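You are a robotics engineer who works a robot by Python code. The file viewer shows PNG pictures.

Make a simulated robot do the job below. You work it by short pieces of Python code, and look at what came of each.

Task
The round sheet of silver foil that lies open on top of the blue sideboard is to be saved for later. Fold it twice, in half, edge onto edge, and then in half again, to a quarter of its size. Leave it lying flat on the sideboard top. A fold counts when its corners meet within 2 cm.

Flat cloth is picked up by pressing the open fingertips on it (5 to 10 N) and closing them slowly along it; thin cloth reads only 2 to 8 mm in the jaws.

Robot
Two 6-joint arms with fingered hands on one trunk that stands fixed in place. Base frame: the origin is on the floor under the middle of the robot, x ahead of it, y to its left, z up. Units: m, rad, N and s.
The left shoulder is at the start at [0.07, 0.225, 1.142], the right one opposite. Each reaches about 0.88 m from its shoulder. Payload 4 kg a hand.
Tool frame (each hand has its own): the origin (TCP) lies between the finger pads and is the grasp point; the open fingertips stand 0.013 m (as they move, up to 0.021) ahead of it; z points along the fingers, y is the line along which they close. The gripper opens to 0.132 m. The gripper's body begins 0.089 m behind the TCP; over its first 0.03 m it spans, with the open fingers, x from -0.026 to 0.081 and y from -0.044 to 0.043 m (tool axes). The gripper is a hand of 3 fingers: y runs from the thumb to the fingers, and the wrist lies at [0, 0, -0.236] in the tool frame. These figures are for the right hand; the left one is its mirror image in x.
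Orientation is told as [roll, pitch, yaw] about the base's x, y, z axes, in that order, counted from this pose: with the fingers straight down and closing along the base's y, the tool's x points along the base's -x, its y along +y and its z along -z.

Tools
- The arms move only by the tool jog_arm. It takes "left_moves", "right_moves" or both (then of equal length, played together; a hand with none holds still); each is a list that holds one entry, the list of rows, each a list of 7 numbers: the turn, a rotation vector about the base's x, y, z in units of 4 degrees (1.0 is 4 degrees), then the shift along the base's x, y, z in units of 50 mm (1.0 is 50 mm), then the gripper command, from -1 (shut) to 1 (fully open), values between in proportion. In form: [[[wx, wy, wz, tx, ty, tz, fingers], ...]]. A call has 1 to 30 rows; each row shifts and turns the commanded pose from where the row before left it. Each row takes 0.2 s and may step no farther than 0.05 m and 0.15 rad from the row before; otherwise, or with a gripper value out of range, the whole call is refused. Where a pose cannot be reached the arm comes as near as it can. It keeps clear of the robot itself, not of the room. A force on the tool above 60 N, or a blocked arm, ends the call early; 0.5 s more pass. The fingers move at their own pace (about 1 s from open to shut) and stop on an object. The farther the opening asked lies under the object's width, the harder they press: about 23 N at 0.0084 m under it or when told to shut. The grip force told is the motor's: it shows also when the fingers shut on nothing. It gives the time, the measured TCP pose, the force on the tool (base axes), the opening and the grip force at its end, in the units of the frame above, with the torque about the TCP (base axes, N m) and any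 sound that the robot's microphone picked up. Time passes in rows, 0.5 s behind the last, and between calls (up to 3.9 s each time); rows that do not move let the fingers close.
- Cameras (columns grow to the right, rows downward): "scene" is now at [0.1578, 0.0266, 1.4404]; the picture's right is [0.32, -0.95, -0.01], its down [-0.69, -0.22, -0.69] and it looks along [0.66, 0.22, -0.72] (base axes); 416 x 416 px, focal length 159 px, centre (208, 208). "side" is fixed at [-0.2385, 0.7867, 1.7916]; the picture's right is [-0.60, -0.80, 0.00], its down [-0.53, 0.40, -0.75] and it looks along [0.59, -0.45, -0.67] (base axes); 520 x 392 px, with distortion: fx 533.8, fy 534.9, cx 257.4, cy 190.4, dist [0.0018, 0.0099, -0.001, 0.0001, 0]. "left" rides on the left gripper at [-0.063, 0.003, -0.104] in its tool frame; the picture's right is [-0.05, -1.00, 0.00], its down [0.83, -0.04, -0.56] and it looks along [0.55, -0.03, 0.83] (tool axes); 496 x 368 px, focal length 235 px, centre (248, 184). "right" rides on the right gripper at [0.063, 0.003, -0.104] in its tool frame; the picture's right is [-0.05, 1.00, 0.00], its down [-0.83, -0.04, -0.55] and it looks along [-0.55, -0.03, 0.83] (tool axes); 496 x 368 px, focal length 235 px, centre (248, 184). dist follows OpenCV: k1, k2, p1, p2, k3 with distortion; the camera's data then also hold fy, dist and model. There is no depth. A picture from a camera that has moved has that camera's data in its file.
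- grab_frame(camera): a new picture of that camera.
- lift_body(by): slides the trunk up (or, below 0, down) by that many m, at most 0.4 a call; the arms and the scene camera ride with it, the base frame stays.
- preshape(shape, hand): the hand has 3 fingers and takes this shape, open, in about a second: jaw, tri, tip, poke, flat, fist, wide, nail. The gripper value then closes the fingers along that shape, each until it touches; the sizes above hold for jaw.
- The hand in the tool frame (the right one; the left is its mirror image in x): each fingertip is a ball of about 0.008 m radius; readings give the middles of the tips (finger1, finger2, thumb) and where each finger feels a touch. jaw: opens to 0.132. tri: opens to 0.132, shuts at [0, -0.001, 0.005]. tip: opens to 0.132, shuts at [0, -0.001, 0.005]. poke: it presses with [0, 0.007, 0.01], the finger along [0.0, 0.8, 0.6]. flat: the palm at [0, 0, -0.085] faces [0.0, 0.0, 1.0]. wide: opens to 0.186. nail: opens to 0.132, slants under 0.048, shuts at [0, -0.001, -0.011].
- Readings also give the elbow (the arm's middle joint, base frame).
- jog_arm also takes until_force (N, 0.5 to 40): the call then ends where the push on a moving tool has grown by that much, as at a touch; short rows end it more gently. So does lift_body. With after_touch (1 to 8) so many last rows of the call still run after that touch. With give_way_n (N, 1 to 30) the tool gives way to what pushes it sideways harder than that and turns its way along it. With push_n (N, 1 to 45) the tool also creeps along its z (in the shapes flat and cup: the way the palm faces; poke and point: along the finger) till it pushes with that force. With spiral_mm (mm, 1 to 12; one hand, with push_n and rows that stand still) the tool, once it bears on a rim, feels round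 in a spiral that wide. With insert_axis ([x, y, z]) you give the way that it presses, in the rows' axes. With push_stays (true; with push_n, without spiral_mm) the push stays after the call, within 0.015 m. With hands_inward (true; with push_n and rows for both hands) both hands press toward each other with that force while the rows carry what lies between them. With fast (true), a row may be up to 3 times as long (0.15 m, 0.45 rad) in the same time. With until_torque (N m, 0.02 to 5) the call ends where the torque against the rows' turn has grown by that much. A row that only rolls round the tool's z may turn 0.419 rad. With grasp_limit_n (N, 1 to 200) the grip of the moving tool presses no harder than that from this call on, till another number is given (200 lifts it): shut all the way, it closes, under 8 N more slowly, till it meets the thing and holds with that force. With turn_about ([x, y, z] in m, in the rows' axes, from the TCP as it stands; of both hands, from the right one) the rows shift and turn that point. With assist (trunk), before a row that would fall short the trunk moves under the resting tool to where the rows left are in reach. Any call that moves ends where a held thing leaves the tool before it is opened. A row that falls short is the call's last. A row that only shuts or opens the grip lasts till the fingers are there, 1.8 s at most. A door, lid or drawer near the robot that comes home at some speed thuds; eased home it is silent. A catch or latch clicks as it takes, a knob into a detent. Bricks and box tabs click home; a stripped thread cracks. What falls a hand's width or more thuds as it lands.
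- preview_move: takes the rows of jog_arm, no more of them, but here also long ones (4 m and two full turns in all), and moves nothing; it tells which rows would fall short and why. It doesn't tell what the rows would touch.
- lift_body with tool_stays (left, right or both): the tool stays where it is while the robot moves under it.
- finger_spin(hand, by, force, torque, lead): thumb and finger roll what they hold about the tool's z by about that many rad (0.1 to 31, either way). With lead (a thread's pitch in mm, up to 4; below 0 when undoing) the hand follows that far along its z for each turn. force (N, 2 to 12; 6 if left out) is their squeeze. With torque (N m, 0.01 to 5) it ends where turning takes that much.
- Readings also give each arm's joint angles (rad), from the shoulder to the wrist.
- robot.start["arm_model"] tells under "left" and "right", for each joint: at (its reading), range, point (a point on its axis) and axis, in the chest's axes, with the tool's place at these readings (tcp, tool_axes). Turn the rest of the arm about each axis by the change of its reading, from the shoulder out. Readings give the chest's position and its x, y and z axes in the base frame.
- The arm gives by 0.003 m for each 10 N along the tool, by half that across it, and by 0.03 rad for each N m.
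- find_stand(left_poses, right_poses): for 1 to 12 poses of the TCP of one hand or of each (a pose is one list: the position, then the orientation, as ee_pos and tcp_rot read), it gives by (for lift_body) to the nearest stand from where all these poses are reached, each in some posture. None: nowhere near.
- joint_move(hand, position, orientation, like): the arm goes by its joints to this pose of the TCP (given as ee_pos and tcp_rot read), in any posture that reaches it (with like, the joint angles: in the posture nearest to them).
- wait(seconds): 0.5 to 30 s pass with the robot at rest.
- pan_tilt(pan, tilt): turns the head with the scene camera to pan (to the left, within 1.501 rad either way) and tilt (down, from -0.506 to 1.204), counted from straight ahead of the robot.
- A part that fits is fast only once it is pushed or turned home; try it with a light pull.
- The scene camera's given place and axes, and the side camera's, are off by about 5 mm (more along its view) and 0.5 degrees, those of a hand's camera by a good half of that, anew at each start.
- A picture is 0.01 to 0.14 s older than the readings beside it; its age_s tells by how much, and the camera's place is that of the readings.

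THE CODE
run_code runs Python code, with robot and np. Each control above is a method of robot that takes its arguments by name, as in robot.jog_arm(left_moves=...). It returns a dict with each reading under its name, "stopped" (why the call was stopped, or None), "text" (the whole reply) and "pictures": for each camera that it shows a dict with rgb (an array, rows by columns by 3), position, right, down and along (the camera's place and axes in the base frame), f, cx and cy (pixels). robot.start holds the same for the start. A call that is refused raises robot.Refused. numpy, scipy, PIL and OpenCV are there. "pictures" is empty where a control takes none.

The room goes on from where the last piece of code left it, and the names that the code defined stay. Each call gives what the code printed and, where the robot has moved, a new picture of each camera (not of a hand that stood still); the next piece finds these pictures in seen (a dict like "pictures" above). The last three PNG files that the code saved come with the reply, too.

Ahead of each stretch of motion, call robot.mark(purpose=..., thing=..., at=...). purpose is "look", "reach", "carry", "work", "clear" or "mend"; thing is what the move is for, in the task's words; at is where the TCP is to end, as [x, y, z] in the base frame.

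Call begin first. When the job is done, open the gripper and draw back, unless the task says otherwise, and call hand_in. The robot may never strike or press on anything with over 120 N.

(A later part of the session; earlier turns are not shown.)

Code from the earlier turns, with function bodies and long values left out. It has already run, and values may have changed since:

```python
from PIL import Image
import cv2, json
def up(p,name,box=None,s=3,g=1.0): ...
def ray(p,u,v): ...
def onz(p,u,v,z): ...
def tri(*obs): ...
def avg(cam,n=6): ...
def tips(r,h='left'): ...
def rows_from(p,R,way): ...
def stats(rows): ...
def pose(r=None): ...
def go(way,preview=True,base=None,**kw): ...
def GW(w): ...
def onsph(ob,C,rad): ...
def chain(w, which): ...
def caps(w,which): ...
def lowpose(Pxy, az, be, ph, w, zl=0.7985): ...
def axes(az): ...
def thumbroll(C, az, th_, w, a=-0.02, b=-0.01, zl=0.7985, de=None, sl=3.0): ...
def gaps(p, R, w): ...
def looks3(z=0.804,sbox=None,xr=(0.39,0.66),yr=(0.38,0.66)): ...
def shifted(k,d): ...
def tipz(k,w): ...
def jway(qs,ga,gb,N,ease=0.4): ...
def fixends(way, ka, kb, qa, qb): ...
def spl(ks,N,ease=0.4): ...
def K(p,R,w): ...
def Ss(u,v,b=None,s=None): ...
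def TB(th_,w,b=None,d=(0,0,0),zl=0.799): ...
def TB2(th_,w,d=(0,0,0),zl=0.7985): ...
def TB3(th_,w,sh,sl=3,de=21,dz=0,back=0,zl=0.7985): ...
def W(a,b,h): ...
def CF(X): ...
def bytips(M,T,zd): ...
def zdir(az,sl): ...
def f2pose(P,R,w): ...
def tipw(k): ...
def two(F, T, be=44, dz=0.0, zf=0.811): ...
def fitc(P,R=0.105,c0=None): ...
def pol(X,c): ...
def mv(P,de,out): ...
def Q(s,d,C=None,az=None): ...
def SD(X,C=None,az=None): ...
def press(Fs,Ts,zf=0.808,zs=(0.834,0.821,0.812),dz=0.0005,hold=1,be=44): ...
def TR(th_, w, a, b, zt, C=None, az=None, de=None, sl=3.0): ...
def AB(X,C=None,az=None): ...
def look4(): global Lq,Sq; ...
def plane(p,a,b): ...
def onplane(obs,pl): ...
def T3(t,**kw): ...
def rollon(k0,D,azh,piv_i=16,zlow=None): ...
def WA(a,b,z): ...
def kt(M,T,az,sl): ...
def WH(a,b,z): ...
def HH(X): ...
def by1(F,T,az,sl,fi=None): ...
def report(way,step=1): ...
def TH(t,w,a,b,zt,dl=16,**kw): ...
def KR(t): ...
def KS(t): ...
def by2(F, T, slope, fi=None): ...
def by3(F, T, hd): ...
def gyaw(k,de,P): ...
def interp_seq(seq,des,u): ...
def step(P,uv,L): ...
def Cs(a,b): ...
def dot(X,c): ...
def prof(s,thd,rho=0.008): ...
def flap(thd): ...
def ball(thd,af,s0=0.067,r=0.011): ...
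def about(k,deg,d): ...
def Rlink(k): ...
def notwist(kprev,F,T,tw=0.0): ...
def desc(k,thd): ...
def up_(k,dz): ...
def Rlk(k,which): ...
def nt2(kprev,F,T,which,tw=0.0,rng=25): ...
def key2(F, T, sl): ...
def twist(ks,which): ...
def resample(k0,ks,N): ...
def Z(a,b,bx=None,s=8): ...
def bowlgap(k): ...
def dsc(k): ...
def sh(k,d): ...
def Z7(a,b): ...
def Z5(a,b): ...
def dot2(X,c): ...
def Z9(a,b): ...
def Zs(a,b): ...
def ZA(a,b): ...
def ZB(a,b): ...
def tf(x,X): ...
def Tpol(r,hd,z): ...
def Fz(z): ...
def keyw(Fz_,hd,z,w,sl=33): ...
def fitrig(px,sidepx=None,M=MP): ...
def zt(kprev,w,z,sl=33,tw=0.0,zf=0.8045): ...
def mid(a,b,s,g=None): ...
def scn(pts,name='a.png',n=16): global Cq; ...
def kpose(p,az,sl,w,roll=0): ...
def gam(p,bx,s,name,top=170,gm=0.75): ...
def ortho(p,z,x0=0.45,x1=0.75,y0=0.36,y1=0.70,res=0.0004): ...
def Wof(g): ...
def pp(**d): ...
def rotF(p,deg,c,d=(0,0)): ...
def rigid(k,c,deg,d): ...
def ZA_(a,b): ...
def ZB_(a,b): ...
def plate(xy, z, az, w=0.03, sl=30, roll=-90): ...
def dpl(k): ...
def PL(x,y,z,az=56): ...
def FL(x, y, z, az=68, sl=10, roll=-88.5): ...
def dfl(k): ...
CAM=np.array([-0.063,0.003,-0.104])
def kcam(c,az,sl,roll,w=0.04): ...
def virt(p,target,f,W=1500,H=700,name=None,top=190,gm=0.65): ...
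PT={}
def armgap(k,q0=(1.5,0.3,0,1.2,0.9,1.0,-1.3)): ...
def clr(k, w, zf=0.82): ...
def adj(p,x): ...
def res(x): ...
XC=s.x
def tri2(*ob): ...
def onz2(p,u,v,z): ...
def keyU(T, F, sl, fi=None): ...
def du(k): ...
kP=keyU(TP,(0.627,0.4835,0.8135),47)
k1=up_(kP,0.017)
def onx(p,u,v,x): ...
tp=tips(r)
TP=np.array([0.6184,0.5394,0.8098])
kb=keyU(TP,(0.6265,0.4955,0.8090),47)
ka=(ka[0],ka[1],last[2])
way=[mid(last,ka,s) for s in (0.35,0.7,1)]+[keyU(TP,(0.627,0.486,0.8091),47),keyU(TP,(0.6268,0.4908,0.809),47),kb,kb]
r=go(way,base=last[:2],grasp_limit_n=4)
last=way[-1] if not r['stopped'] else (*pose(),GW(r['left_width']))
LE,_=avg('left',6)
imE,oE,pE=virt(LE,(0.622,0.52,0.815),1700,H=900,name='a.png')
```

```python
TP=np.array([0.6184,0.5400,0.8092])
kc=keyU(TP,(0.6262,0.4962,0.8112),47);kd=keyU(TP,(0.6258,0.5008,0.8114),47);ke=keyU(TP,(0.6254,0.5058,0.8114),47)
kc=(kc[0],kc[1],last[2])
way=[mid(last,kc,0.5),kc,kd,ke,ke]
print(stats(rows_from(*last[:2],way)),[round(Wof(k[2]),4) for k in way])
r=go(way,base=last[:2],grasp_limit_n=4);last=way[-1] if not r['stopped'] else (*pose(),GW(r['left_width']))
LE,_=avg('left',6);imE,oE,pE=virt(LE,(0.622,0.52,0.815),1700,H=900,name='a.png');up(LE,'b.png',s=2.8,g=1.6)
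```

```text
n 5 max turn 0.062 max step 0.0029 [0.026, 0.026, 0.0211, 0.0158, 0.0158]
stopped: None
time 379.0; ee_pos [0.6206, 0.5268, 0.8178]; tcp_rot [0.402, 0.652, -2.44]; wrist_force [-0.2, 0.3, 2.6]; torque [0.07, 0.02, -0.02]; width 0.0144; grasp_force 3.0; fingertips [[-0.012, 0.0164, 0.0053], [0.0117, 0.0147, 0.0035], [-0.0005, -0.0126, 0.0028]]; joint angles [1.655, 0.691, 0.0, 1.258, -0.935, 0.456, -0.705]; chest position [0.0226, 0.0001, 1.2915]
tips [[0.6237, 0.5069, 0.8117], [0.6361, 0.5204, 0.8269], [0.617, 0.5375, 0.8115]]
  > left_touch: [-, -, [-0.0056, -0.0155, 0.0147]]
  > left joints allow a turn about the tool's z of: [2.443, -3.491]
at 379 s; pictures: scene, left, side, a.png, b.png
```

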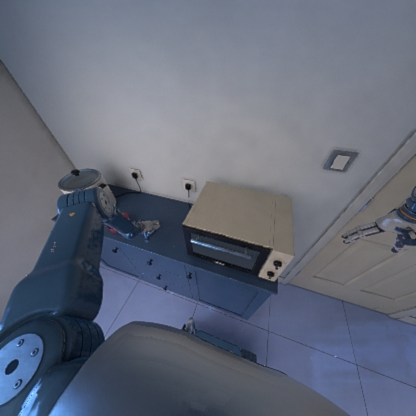

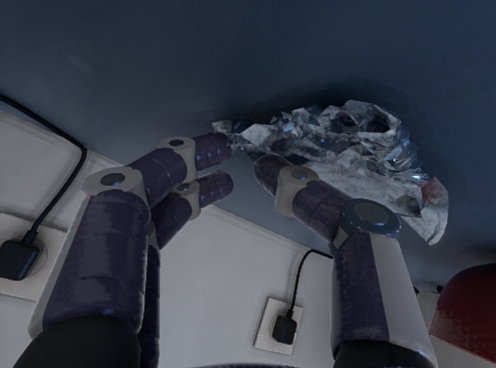

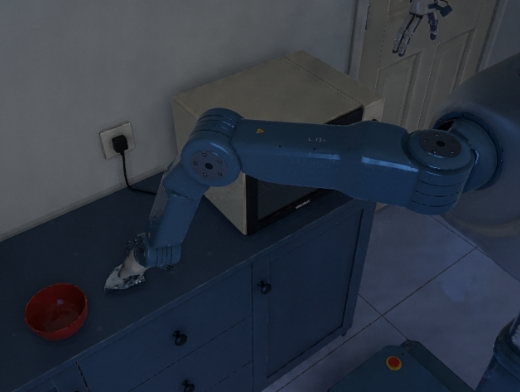

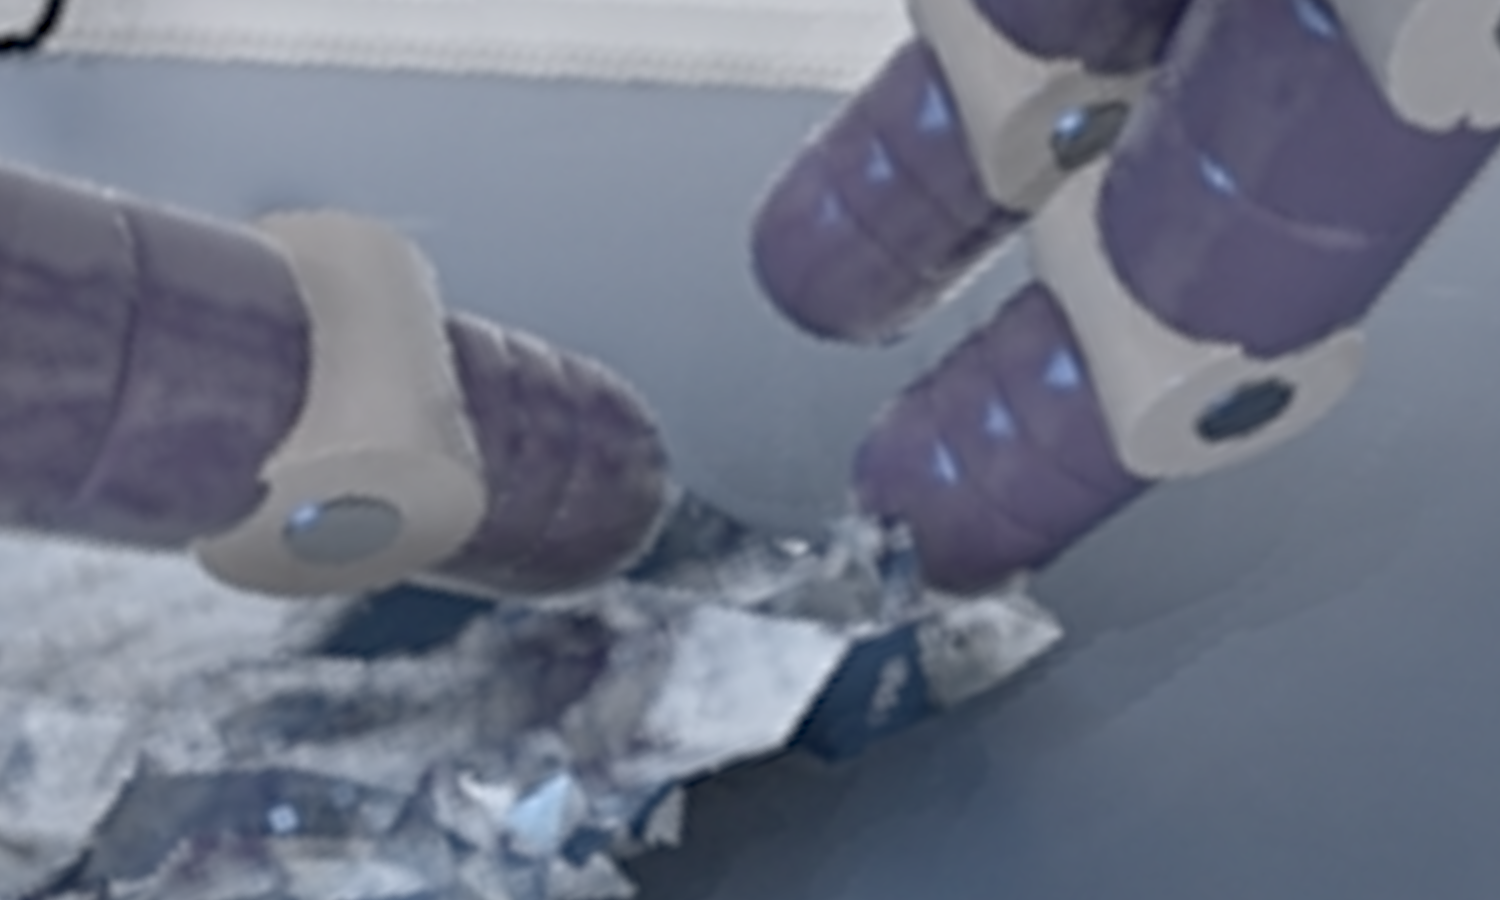

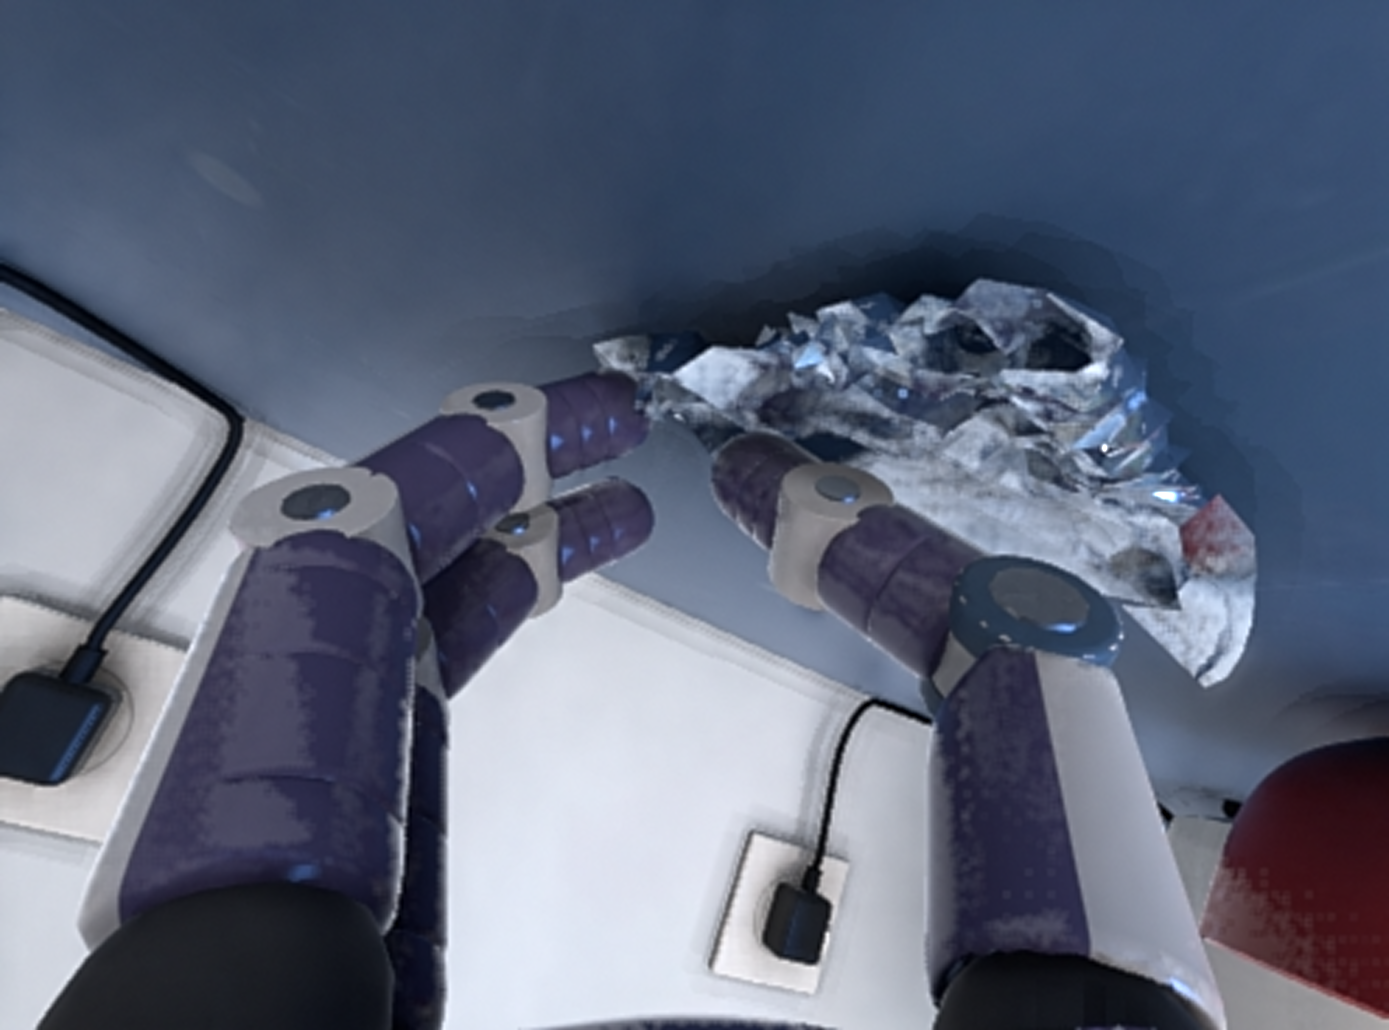

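```python
robot.mark(purpose="clear",thing="folded foil",at=(last[0]+[0,0,0.022]).tolist())
way=[(last[0]+[0,0,d],last[1],g) for d,g in ((0.002,last[2]),(0.005,GW(0.021)),(0.009,GW(0.026)),(0.013,GW(0.031)),(0.018,GW(0.036)),(0.024,GW(0.04)))]
r=go(way,base=last[:2]);last=way[-1] if not r['stopped'] else (*pose(),GW(r['left_width']))
LE,_=avg('left',6);imE,oE,pE=virt(LE,(0.622,0.52,0.812),1900,H=900,name='a.png');up(LE,'b.png',s=2.8,g=1.6)
```

```text
stopped: None
time 380.9; ee_pos [0.6222, 0.5263, 0.8417]; tcp_rot [0.402, 0.652, -2.442]; wrist_force [0.5, -0.4, -0.6]; torque [0.04, 0.0, 0.0]; width 0.0387; grasp_force 0.1; fingertips [[-0.0118, 0.0279, 0.0069], [0.0122, 0.0283, 0.0057], [0.0003, -0.0288, 0.0047]]; joint angles [1.751, 0.733, 0.0, 1.328, -0.935, 0.415, -0.768]; chest position [0.023, 0.0003, 1.2915]
tips [[0.6312, 0.4968, 0.8382], [0.6451, 0.5086, 0.8537], [0.6137, 0.5514, 0.8295]]
  > left joints allow a turn about the tool's z of: [2.269, -3.665]
at 381 s; pictures: scene, left, side, a.png, b.png
```

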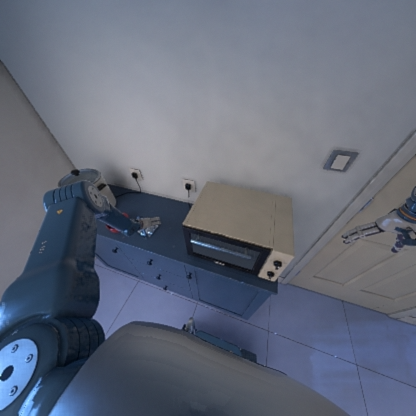

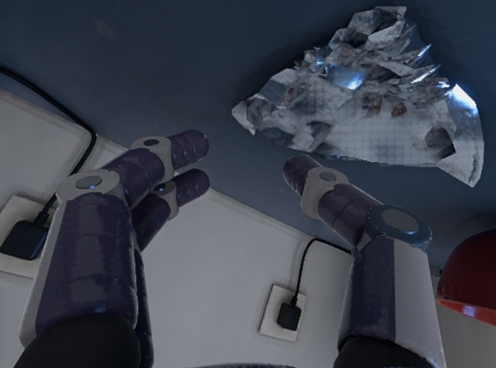

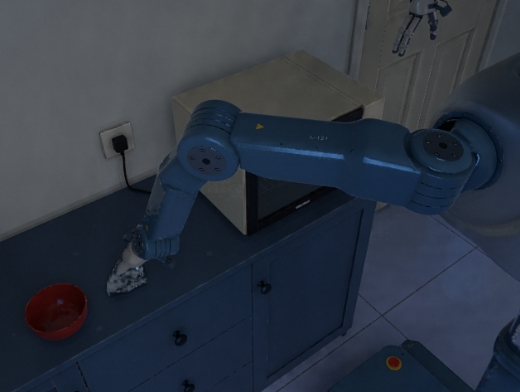

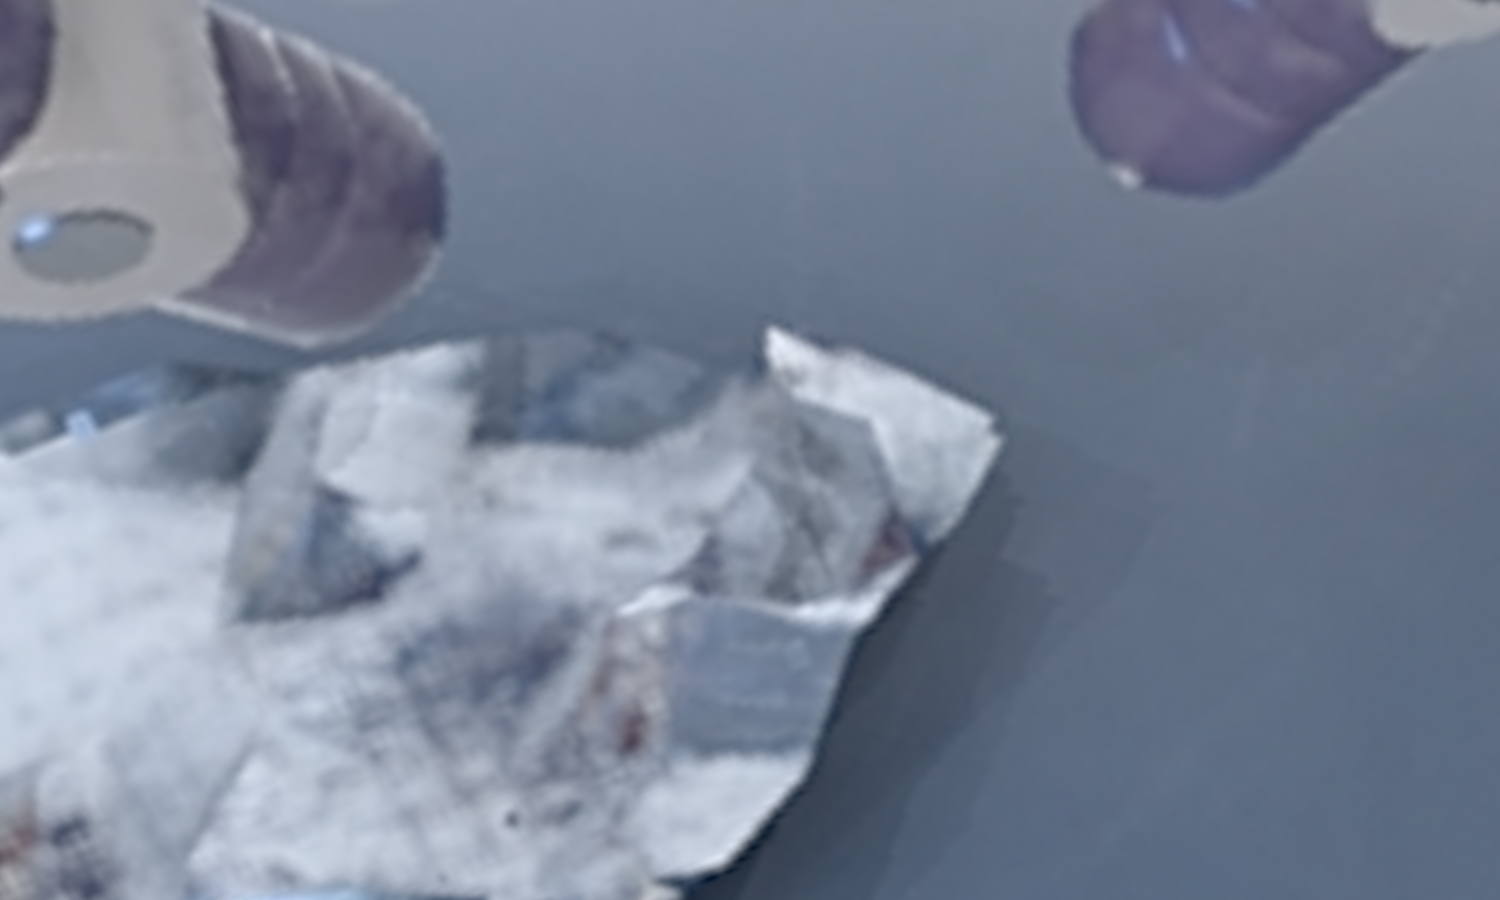

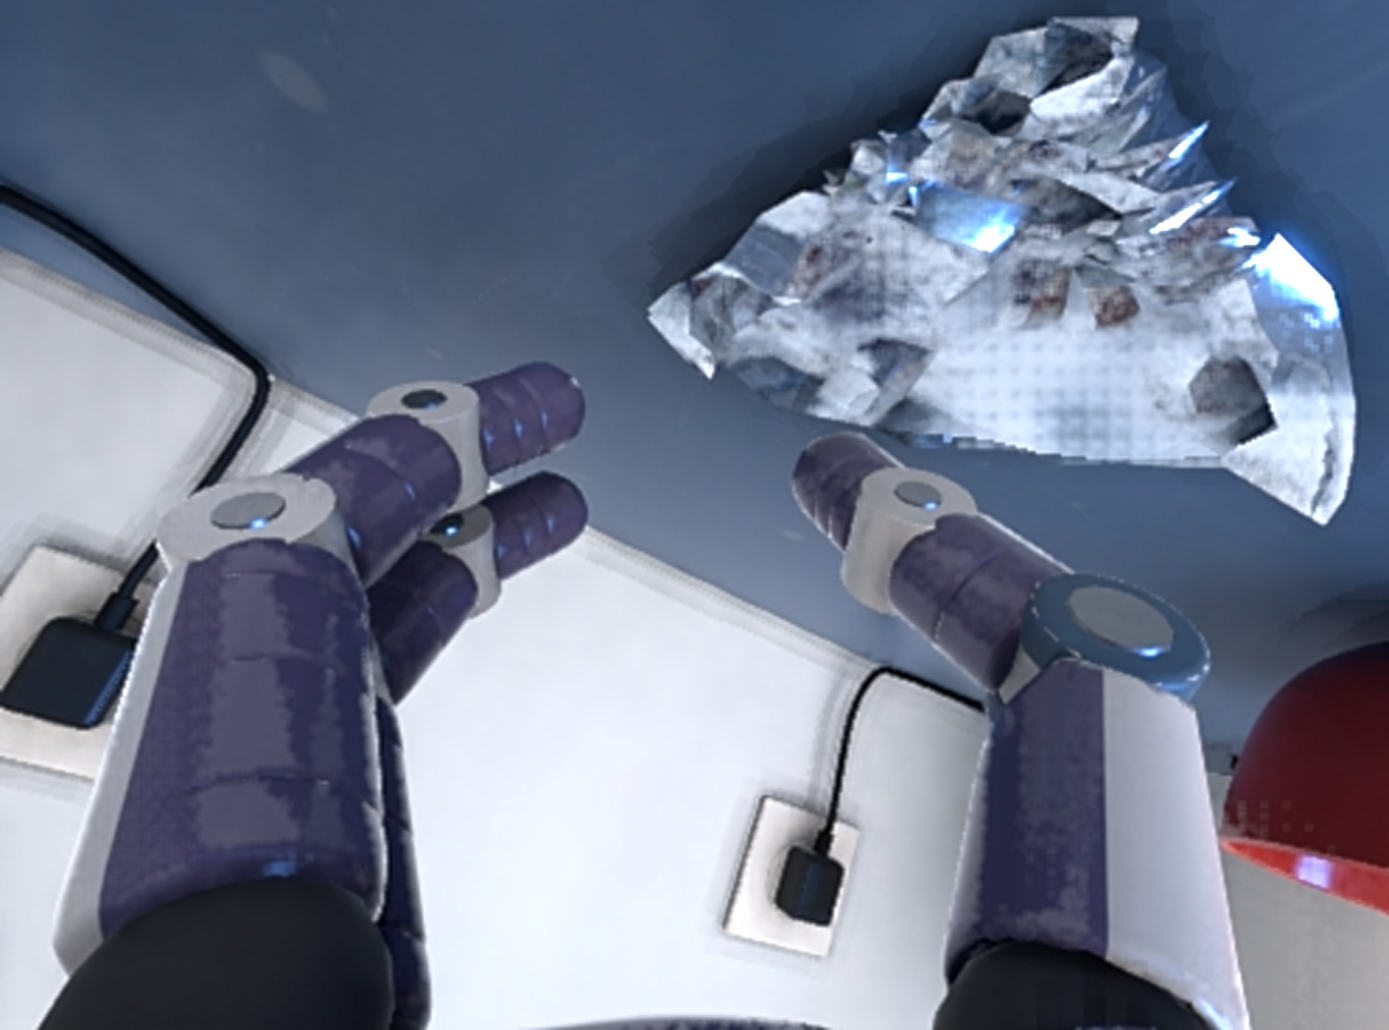

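```python
LE1=LE;oE1=oE;pE1=pE
kW=kcam((0.636,0.442,0.846),63,22,158)
km=up_(mid(last,kW,0.5),0.008)
way=spl([last,km,kW],13)
for k in way[::2]: print((k[0]+k[1]@CAM).round(3),armgap(k,(1.6,0.5,0,1.2,0,0.6,-1.3))[1:],gaps(k[0],k[1],Wof(k[2])),clr(k,Wof(k[2])))
print(stats(rows_from(*last[:2],way)))
robot.mark(purpose="look",thing="corners of the folded foil",at=kW[0].tolist())
r=go(way[:9],base=last[:2]);last=way[8]
LF,_=avg('left',8);print(LF['position'])
r=go(way[9:],base=last[:2]);last=way[-1]
LG,_=avg('left',8);print(LG['position'])
imF,oF,pF=virt(LF,(0.618,0.52,0.812),2200,H=900,name='a.png',top=170,gm=0.55)
imG,oG,pG=virt(LG,(0.625,0.515,0.812),2200,H=900,name='b.png',top=170,gm=0.55)
```

```text
[0.519 0.479 0.88 ] (np.float64(0.0), np.float64(0.244)) ([0.033, 0.049, 0.061, 0.076, 0.044, 0.116], 0.182) [0.833, 0.849, 0.824]
[0.531 0.469 0.879] (np.float64(0.0), np.float64(0.222)) ([0.038, 0.055, 0.065, 0.077, 0.043, 0.115], 0.17) [0.838, 0.855, 0.83]
[0.548 0.458 0.875] (np.float64(0.0), np.float64(0.192)) ([0.044, 0.061, 0.068, 0.077, 0.039, 0.112], 0.141) [0.844, 0.861, 0.837]
[0.57  0.449 0.869] (np.float64(0.0), np.float64(0.159)) ([0.048, 0.066, 0.068, 0.073, 0.033, 0.104], 0.107) [0.848, 0.866, 0.841]
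[0.594 0.444 0.861] (np.float64(0.0), np.float64(0.128)) ([0.049, 0.069, 0.064, 0.066, 0.024, 0.094], 0.079) [0.849, 0.869, 0.842]
[0.618 0.442 0.852] (np.float64(0.0), np.float64(0.102)) ([0.05, 0.07, 0.059, 0.059, 0.015, 0.083], 0.059) [0.85, 0.87, 0.842]
[0.636 0.442 0.846] (np.float64(0.0), np.float64(0.086)) ([0.05, 0.07, 0.055, 0.052, 0.008, 0.074], 0.046) [0.85, 0.87, 0.841]
n 13 max turn 0.096 max step 0.0056
stopped: None
time 383.2; ee_pos [0.6537, 0.5486, 0.8598]; tcp_rot [0.56, 0.961, -1.628]; wrist_force [0.2, 0.3, 0.1]; torque [0.03, 0.02, 0.02]; width 0.0388; grasp_force 0.0; fingertips [[-0.0118, 0.0279, 0.0069], [0.0122, 0.0283, 0.0057], [0.0003, -0.0288, 0.0047]]; joint angles [1.606, 0.38, 0.0, 1.248, 0.621, 0.78, -1.443]; chest position [0.0232, 0.0001, 1.2915]
tips [[0.6802, 0.5329, 0.8553], [0.6806, 0.5457, 0.8756], [0.6327, 0.5658, 0.849]]
  > left joints allow a turn about the tool's z of: [1.396, -4.538]
[0.5945 0.4425 0.8607]
stopped: None
time 384.4; ee_pos [0.6668, 0.5595, 0.8588]; tcp_rot [0.748, 1.039, -1.205]; wrist_force [0.5, -0.4, -0.6]; torque [0.0, -0.01, 0.0]; width 0.0388; grasp_force 0.0; fingertips [[-0.0118, 0.0279, 0.0069], [0.0122, 0.0283, 0.0057], [0.0003, -0.0288, 0.0047]]; joint angles [1.429, 0.258, 0.0, 0.911, 1.112, 0.873, -1.651]; chest position [0.0233, 0.0001, 1.2915]
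tips [[0.6967, 0.5517, 0.8557], [0.6922, 0.562, 0.877], [0.6429, 0.5718, 0.8474]]
  > left joints allow a turn about the tool's z of: [1.222, -4.712]
[0.6372 0.4406 0.8445]
at 384 s; pictures: scene, left, side, a.png, b.png
```

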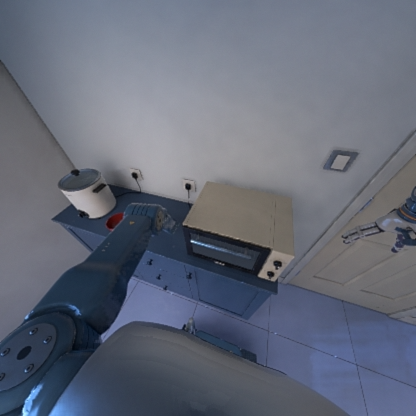

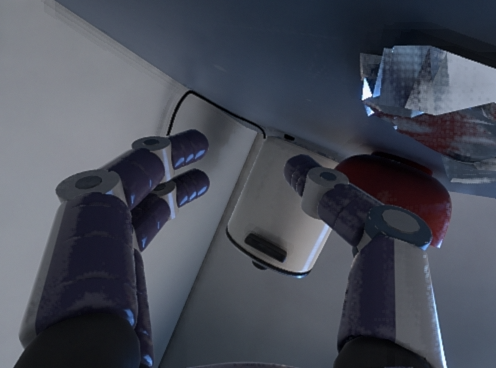

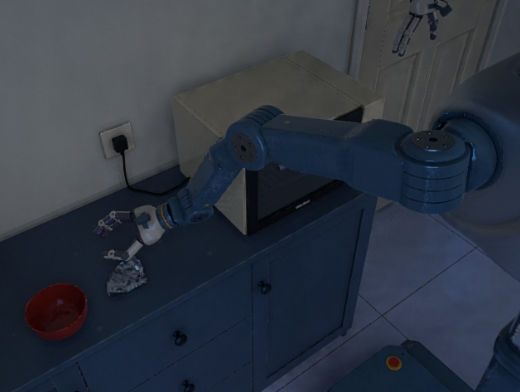

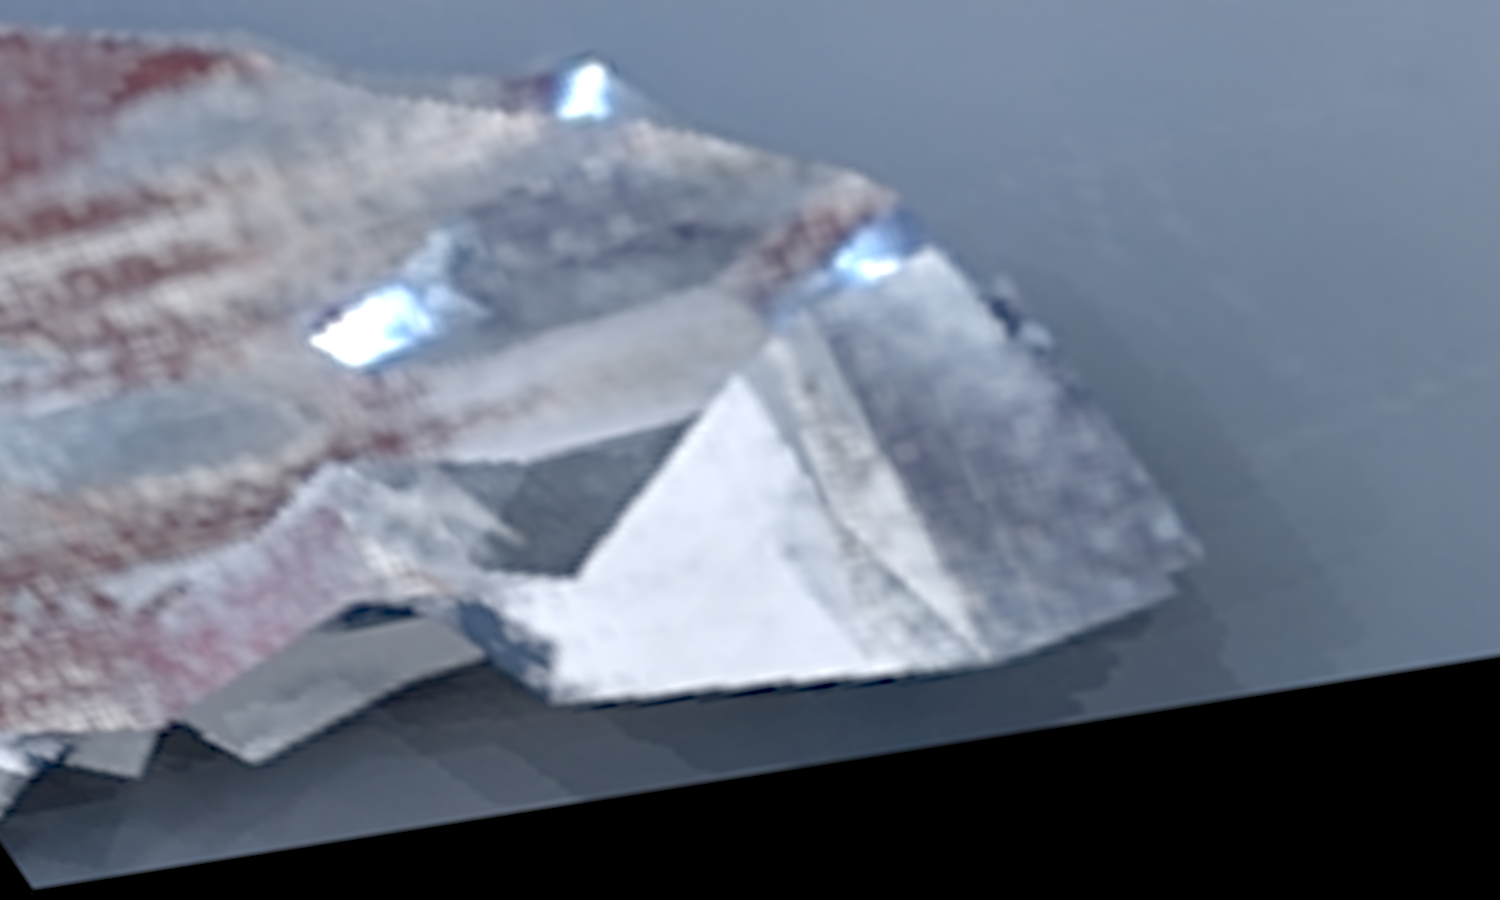

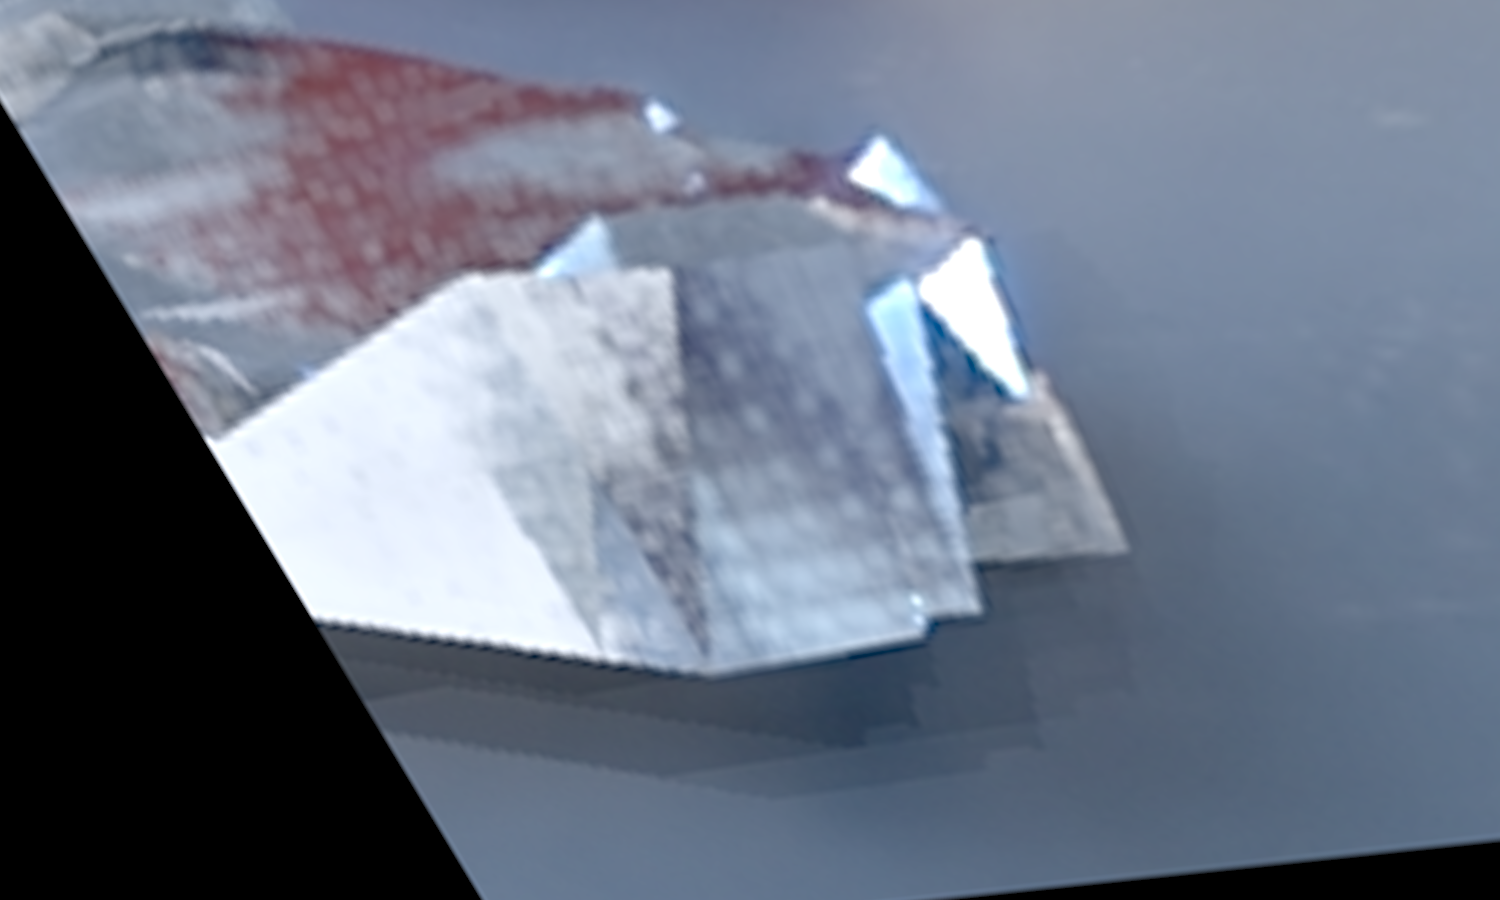

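```python
F3={'Ea':[oG(980,612),oF(1203,553),oE1(995,415)],'Eb':[oG(925,635),oF(1172,592),oE1(1003,440)],'e2':[oG(708,674),oF(988,660),oE1(945,535)],
'top':[oG(910,280),oF(932,248),oE1(770,325)],'top2':[oG(672,268),oF(805,310)],'top3':[oG(470,272),oF(738,375)],'wv':[oG(1030,398),oF(1050,342)],'wt':[oG(975,235),oF(895,200)]}
for n,o in F3.items():
    X,e=tri(*o);X2,e2=tri2(*o);PT[n]=X2;print(n,X.round(4),np.round(e,4),X2.round(4),np.round(e2,4))
Eu=tri(*F3['Ea'])[0]
for z in (0.802,0.804,0.806,0.808,0.81):
    X=onz2(*oG(1128,550),z);Xu=onz(*oG(1128,550),z)
    print(z,X.round(4),np.linalg.norm(X-PT['Ea']).round(4),np.linalg.norm(X-PT['Eb']).round(4),'F',pF(X).round(),'| raw',Xu.round(4),np.linalg.norm(Xu-Eu).round(4),pF(Xu).round())
print(onz2(*oG(980,612),0.804),onz(*oG(980,612),0.804))
```

```text
Ea [0.6336 0.5059 0.8114] [0.001  0.0015 0.0007] [0.6346 0.5053 0.8091] [0.0016 0.0009 0.0011]
Eb [0.6318 0.5049 0.8107] [0.0009 0.0014 0.0008] [0.6328 0.5041 0.8083] [0.0014 0.0008 0.0009]
e2 [0.6244 0.507  0.8072] [0.0005 0.0012 0.001 ] [0.625  0.5059 0.8046] [0.0013 0.0008 0.0006]
top [0.6289 0.522  0.8179] [0.0017 0.0023 0.001 ] [0.6291 0.5221 0.8157] [0.0021 0.0018 0.0015]
top2 [0.6209 0.5218 0.817 ] [0.0004 0.0004] [0.6203 0.5193 0.815 ] [0.0008 0.0008]
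top3 [0.6153 0.513  0.8195] [0.0003 0.0003] [0.6147 0.51   0.8176] [0.0008 0.0008]
wv [0.6351 0.5272 0.8104] [0.0005 0.0005] [0.6351 0.5254 0.8083] [0.0008 0.0008]
wt [0.6317 0.5396 0.8131] [0.0002 0.0002] [0.6312 0.5383 0.8109] [0.0005 0.0005]
0.802 [0.6397 0.5223 0.802 ] 0.0192 0.0205 F [1163.  536.] | raw [0.6395 0.5296 0.802 ] 0.0261 [1097.  462.]
0.804 [0.6396 0.5183 0.804 ] 0.0148 0.0163 F [1205.  546.] | raw [0.6394 0.5254 0.804 ] 0.0216 [1134.  470.]
0.806 [0.6396 0.5142 0.806 ] 0.0107 0.0124 F [1250.  557.] | raw [0.6393 0.5212 0.806 ] 0.0172 [1174.  479.]
0.808 [0.6395 0.5101 0.808 ] 0.007 0.009 F [1300.  569.] | raw [0.6392 0.517  0.808 ] 0.0129 [1218.  488.]
0.81 [0.6394 0.506  0.81  ] 0.005 0.0072 F [1354.  583.] | raw [0.6391 0.5128 0.81  ] 0.009 [1266.  499.]
[0.63412385 0.51147706 0.804     ] [0.63364587 0.51874024 0.804     ]
at 384 s; pictures: none, as the robot has not moved
```

```python
LG,_=avg('left',24)
imG,oG,pG=virt(LG,(0.625,0.515,0.812),2200,H=900,top=255,gm=1.0)
g=imG.astype(np.float32).mean(2);sub=g[480:860,500:1300]
lo,hi=np.percentile(g[690:830,600:1250],[1,99.5])
o=cv2.resize(np.clip((sub-lo)/(hi-lo),0,1),None,fx=2,fy=2,interpolation=cv2.INTER_CUBIC)
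Image.fromarray((o*255).astype(np.uint8)).save('a.png')
gs_=cv2.GaussianBlur(sub,(0,0),3);e=np.hypot(cv2.Sobel(gs_,cv2.CV_32F,1,0),cv2.Sobel(gs_,cv2.CV_32F,0,1))
Image.fromarray((np.clip(cv2.resize(e,None,fx=2,fy=2)/2.5,0,1)*255).astype(np.uint8)).save('b.png')
```

```text
at 384 s; pictures: a.png, b.png
```

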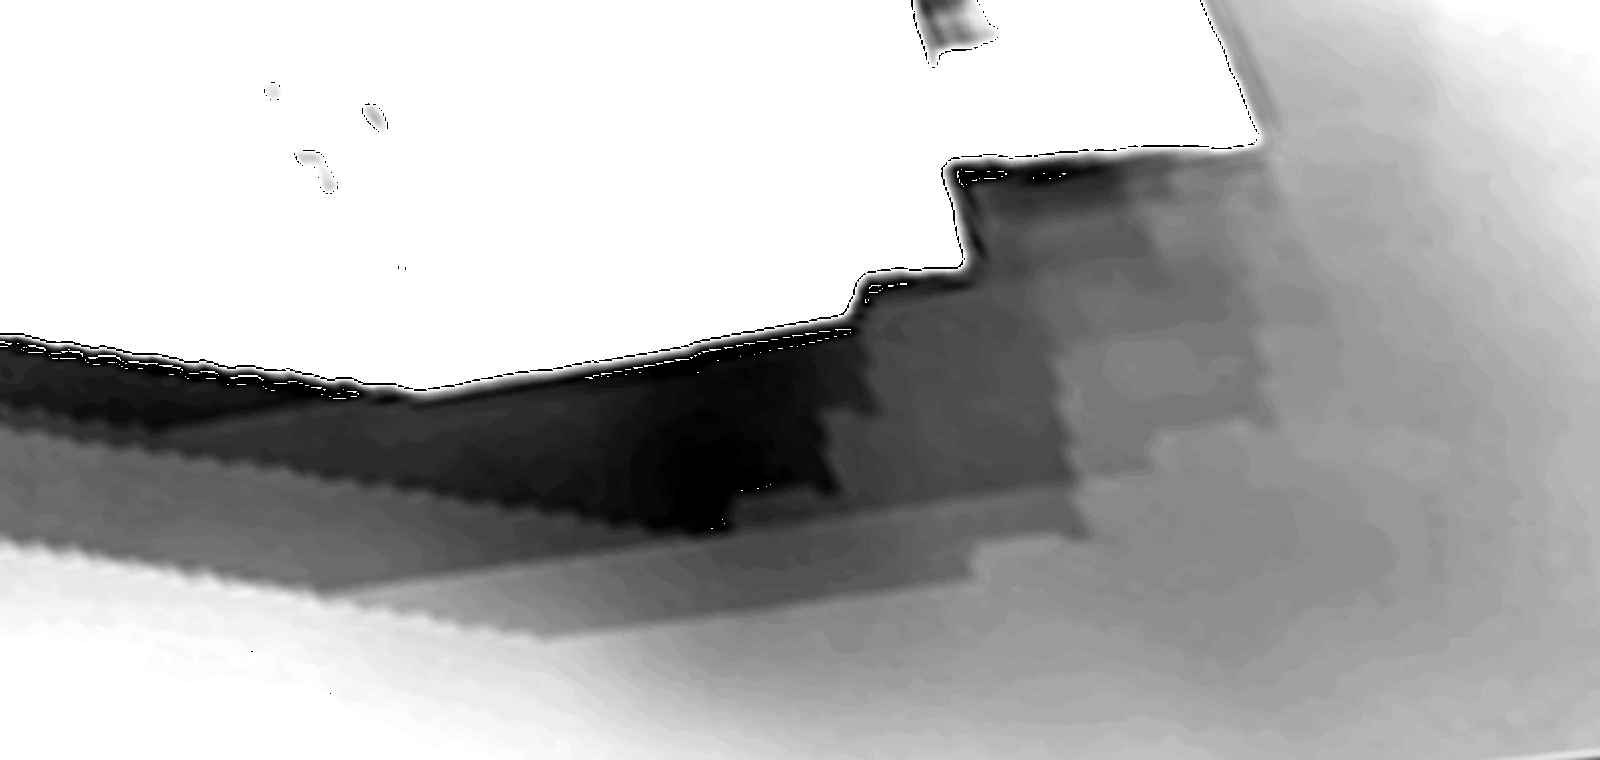

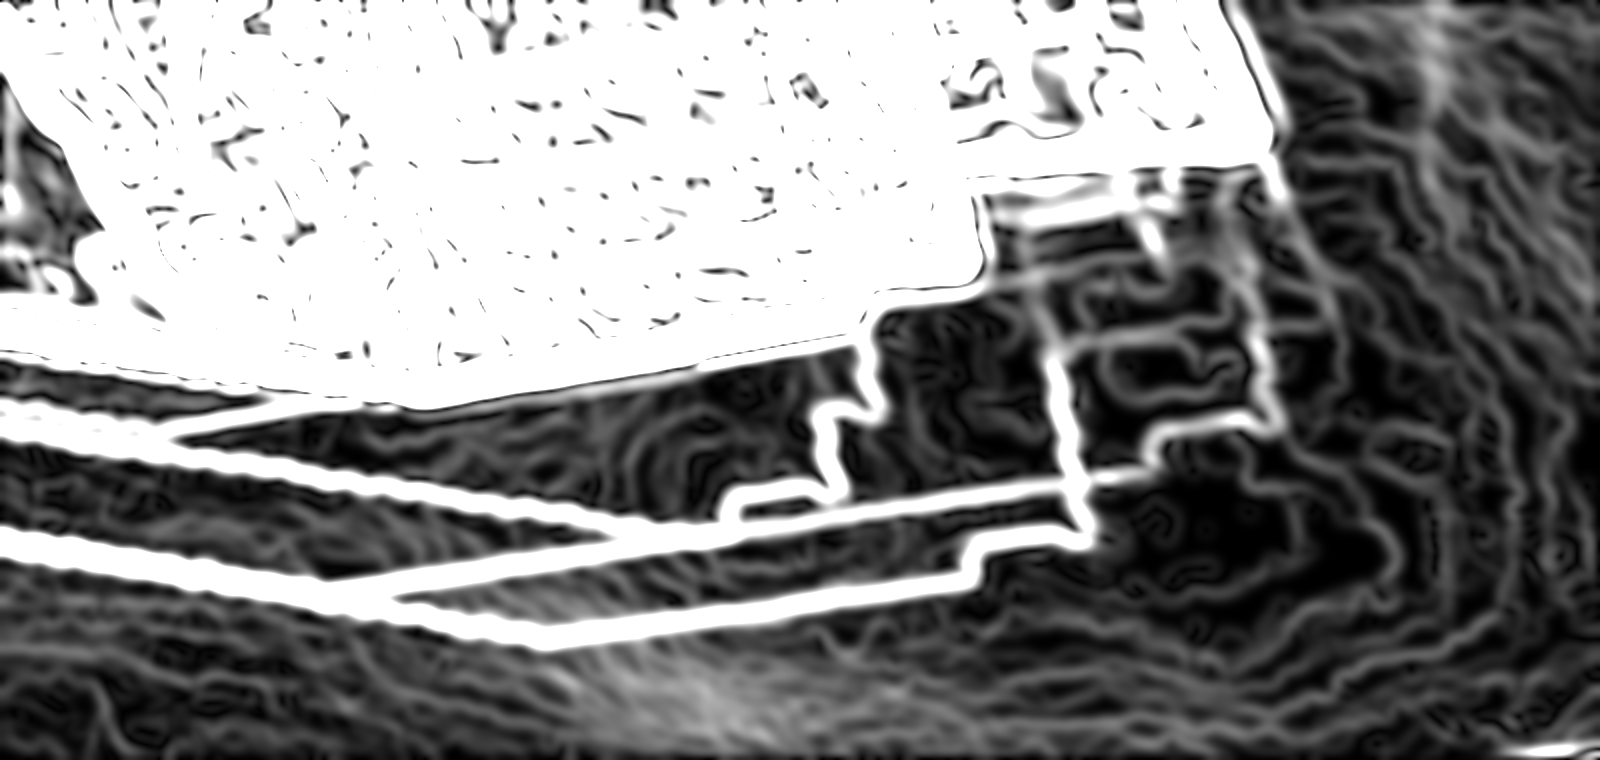

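```python
def cg(u,v): return oG(500+u/2,480+v/2)
for nm,x in (('raw',0*XC),('adj',XC)):
    A_=lambda o:(adj(o[0],x),o[1],o[2])
    Ea=tri(*[A_(o) for o in F3['Ea']])[0];Eb=tri(*[A_(o) for o in F3['Eb']])[0]
    for sE,sB in (((1090,540),(1335,322)),((840,495),(1160,268)),((880,415),(1175,203))):
        a=onz(*A_(cg(*sE)),0.80);b=onz(*A_(cg(*sB)),0.80);l=Ea-a
        o,d=ray(*A_(cg(1260,142)));t=np.linalg.lstsq(np.c_[d,-l],b-o,rcond=None)[0];B=o+t[0]*d
        print(nm,'light',(l/np.linalg.norm(l)).round(2),'B',B.round(4),'miss',np.linalg.norm(B-b-t[1]*l).round(4),'gap',np.linalg.norm(B-Ea).round(4),np.linalg.norm(B-Eb).round(4))
imF2,oF2,pF2=virt(LF,(0.595,0.54,0.812),1300,H=800,name='a.png',top=170,gm=0.55)
imE2,oE2,pE2=virt(LE1,(0.59,0.55,0.812),1150,H=900,name='b.png',top=170,gm=0.6)
```

```text
raw light [-0.2  -0.62  0.76] B [0.6393 0.5194 0.8068] miss 0.0002 gap 0.0153 0.0168
raw light [ 0.13 -0.66  0.74] B [0.6394 0.5213 0.8059] miss 0.0008 gap 0.0173 0.0186
raw light [ 0.08 -0.76  0.64] B [0.6395 0.5241 0.8046] miss 0.0011 gap 0.0203 0.0216
adj light [-0.25 -0.32  0.91] B [0.6397 0.5164 0.8049] miss 0.0006 gap 0.0129 0.0145
adj light [ 0.23 -0.37  0.9 ] B [0.6397 0.5178 0.8042] miss 0.0007 gap 0.0144 0.016
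adj light [ 0.16 -0.6   0.78] B [0.6397 0.5201 0.8031] miss 0.001 gap 0.0168 0.0182
at 384 s; pictures: a.png, b.png
```

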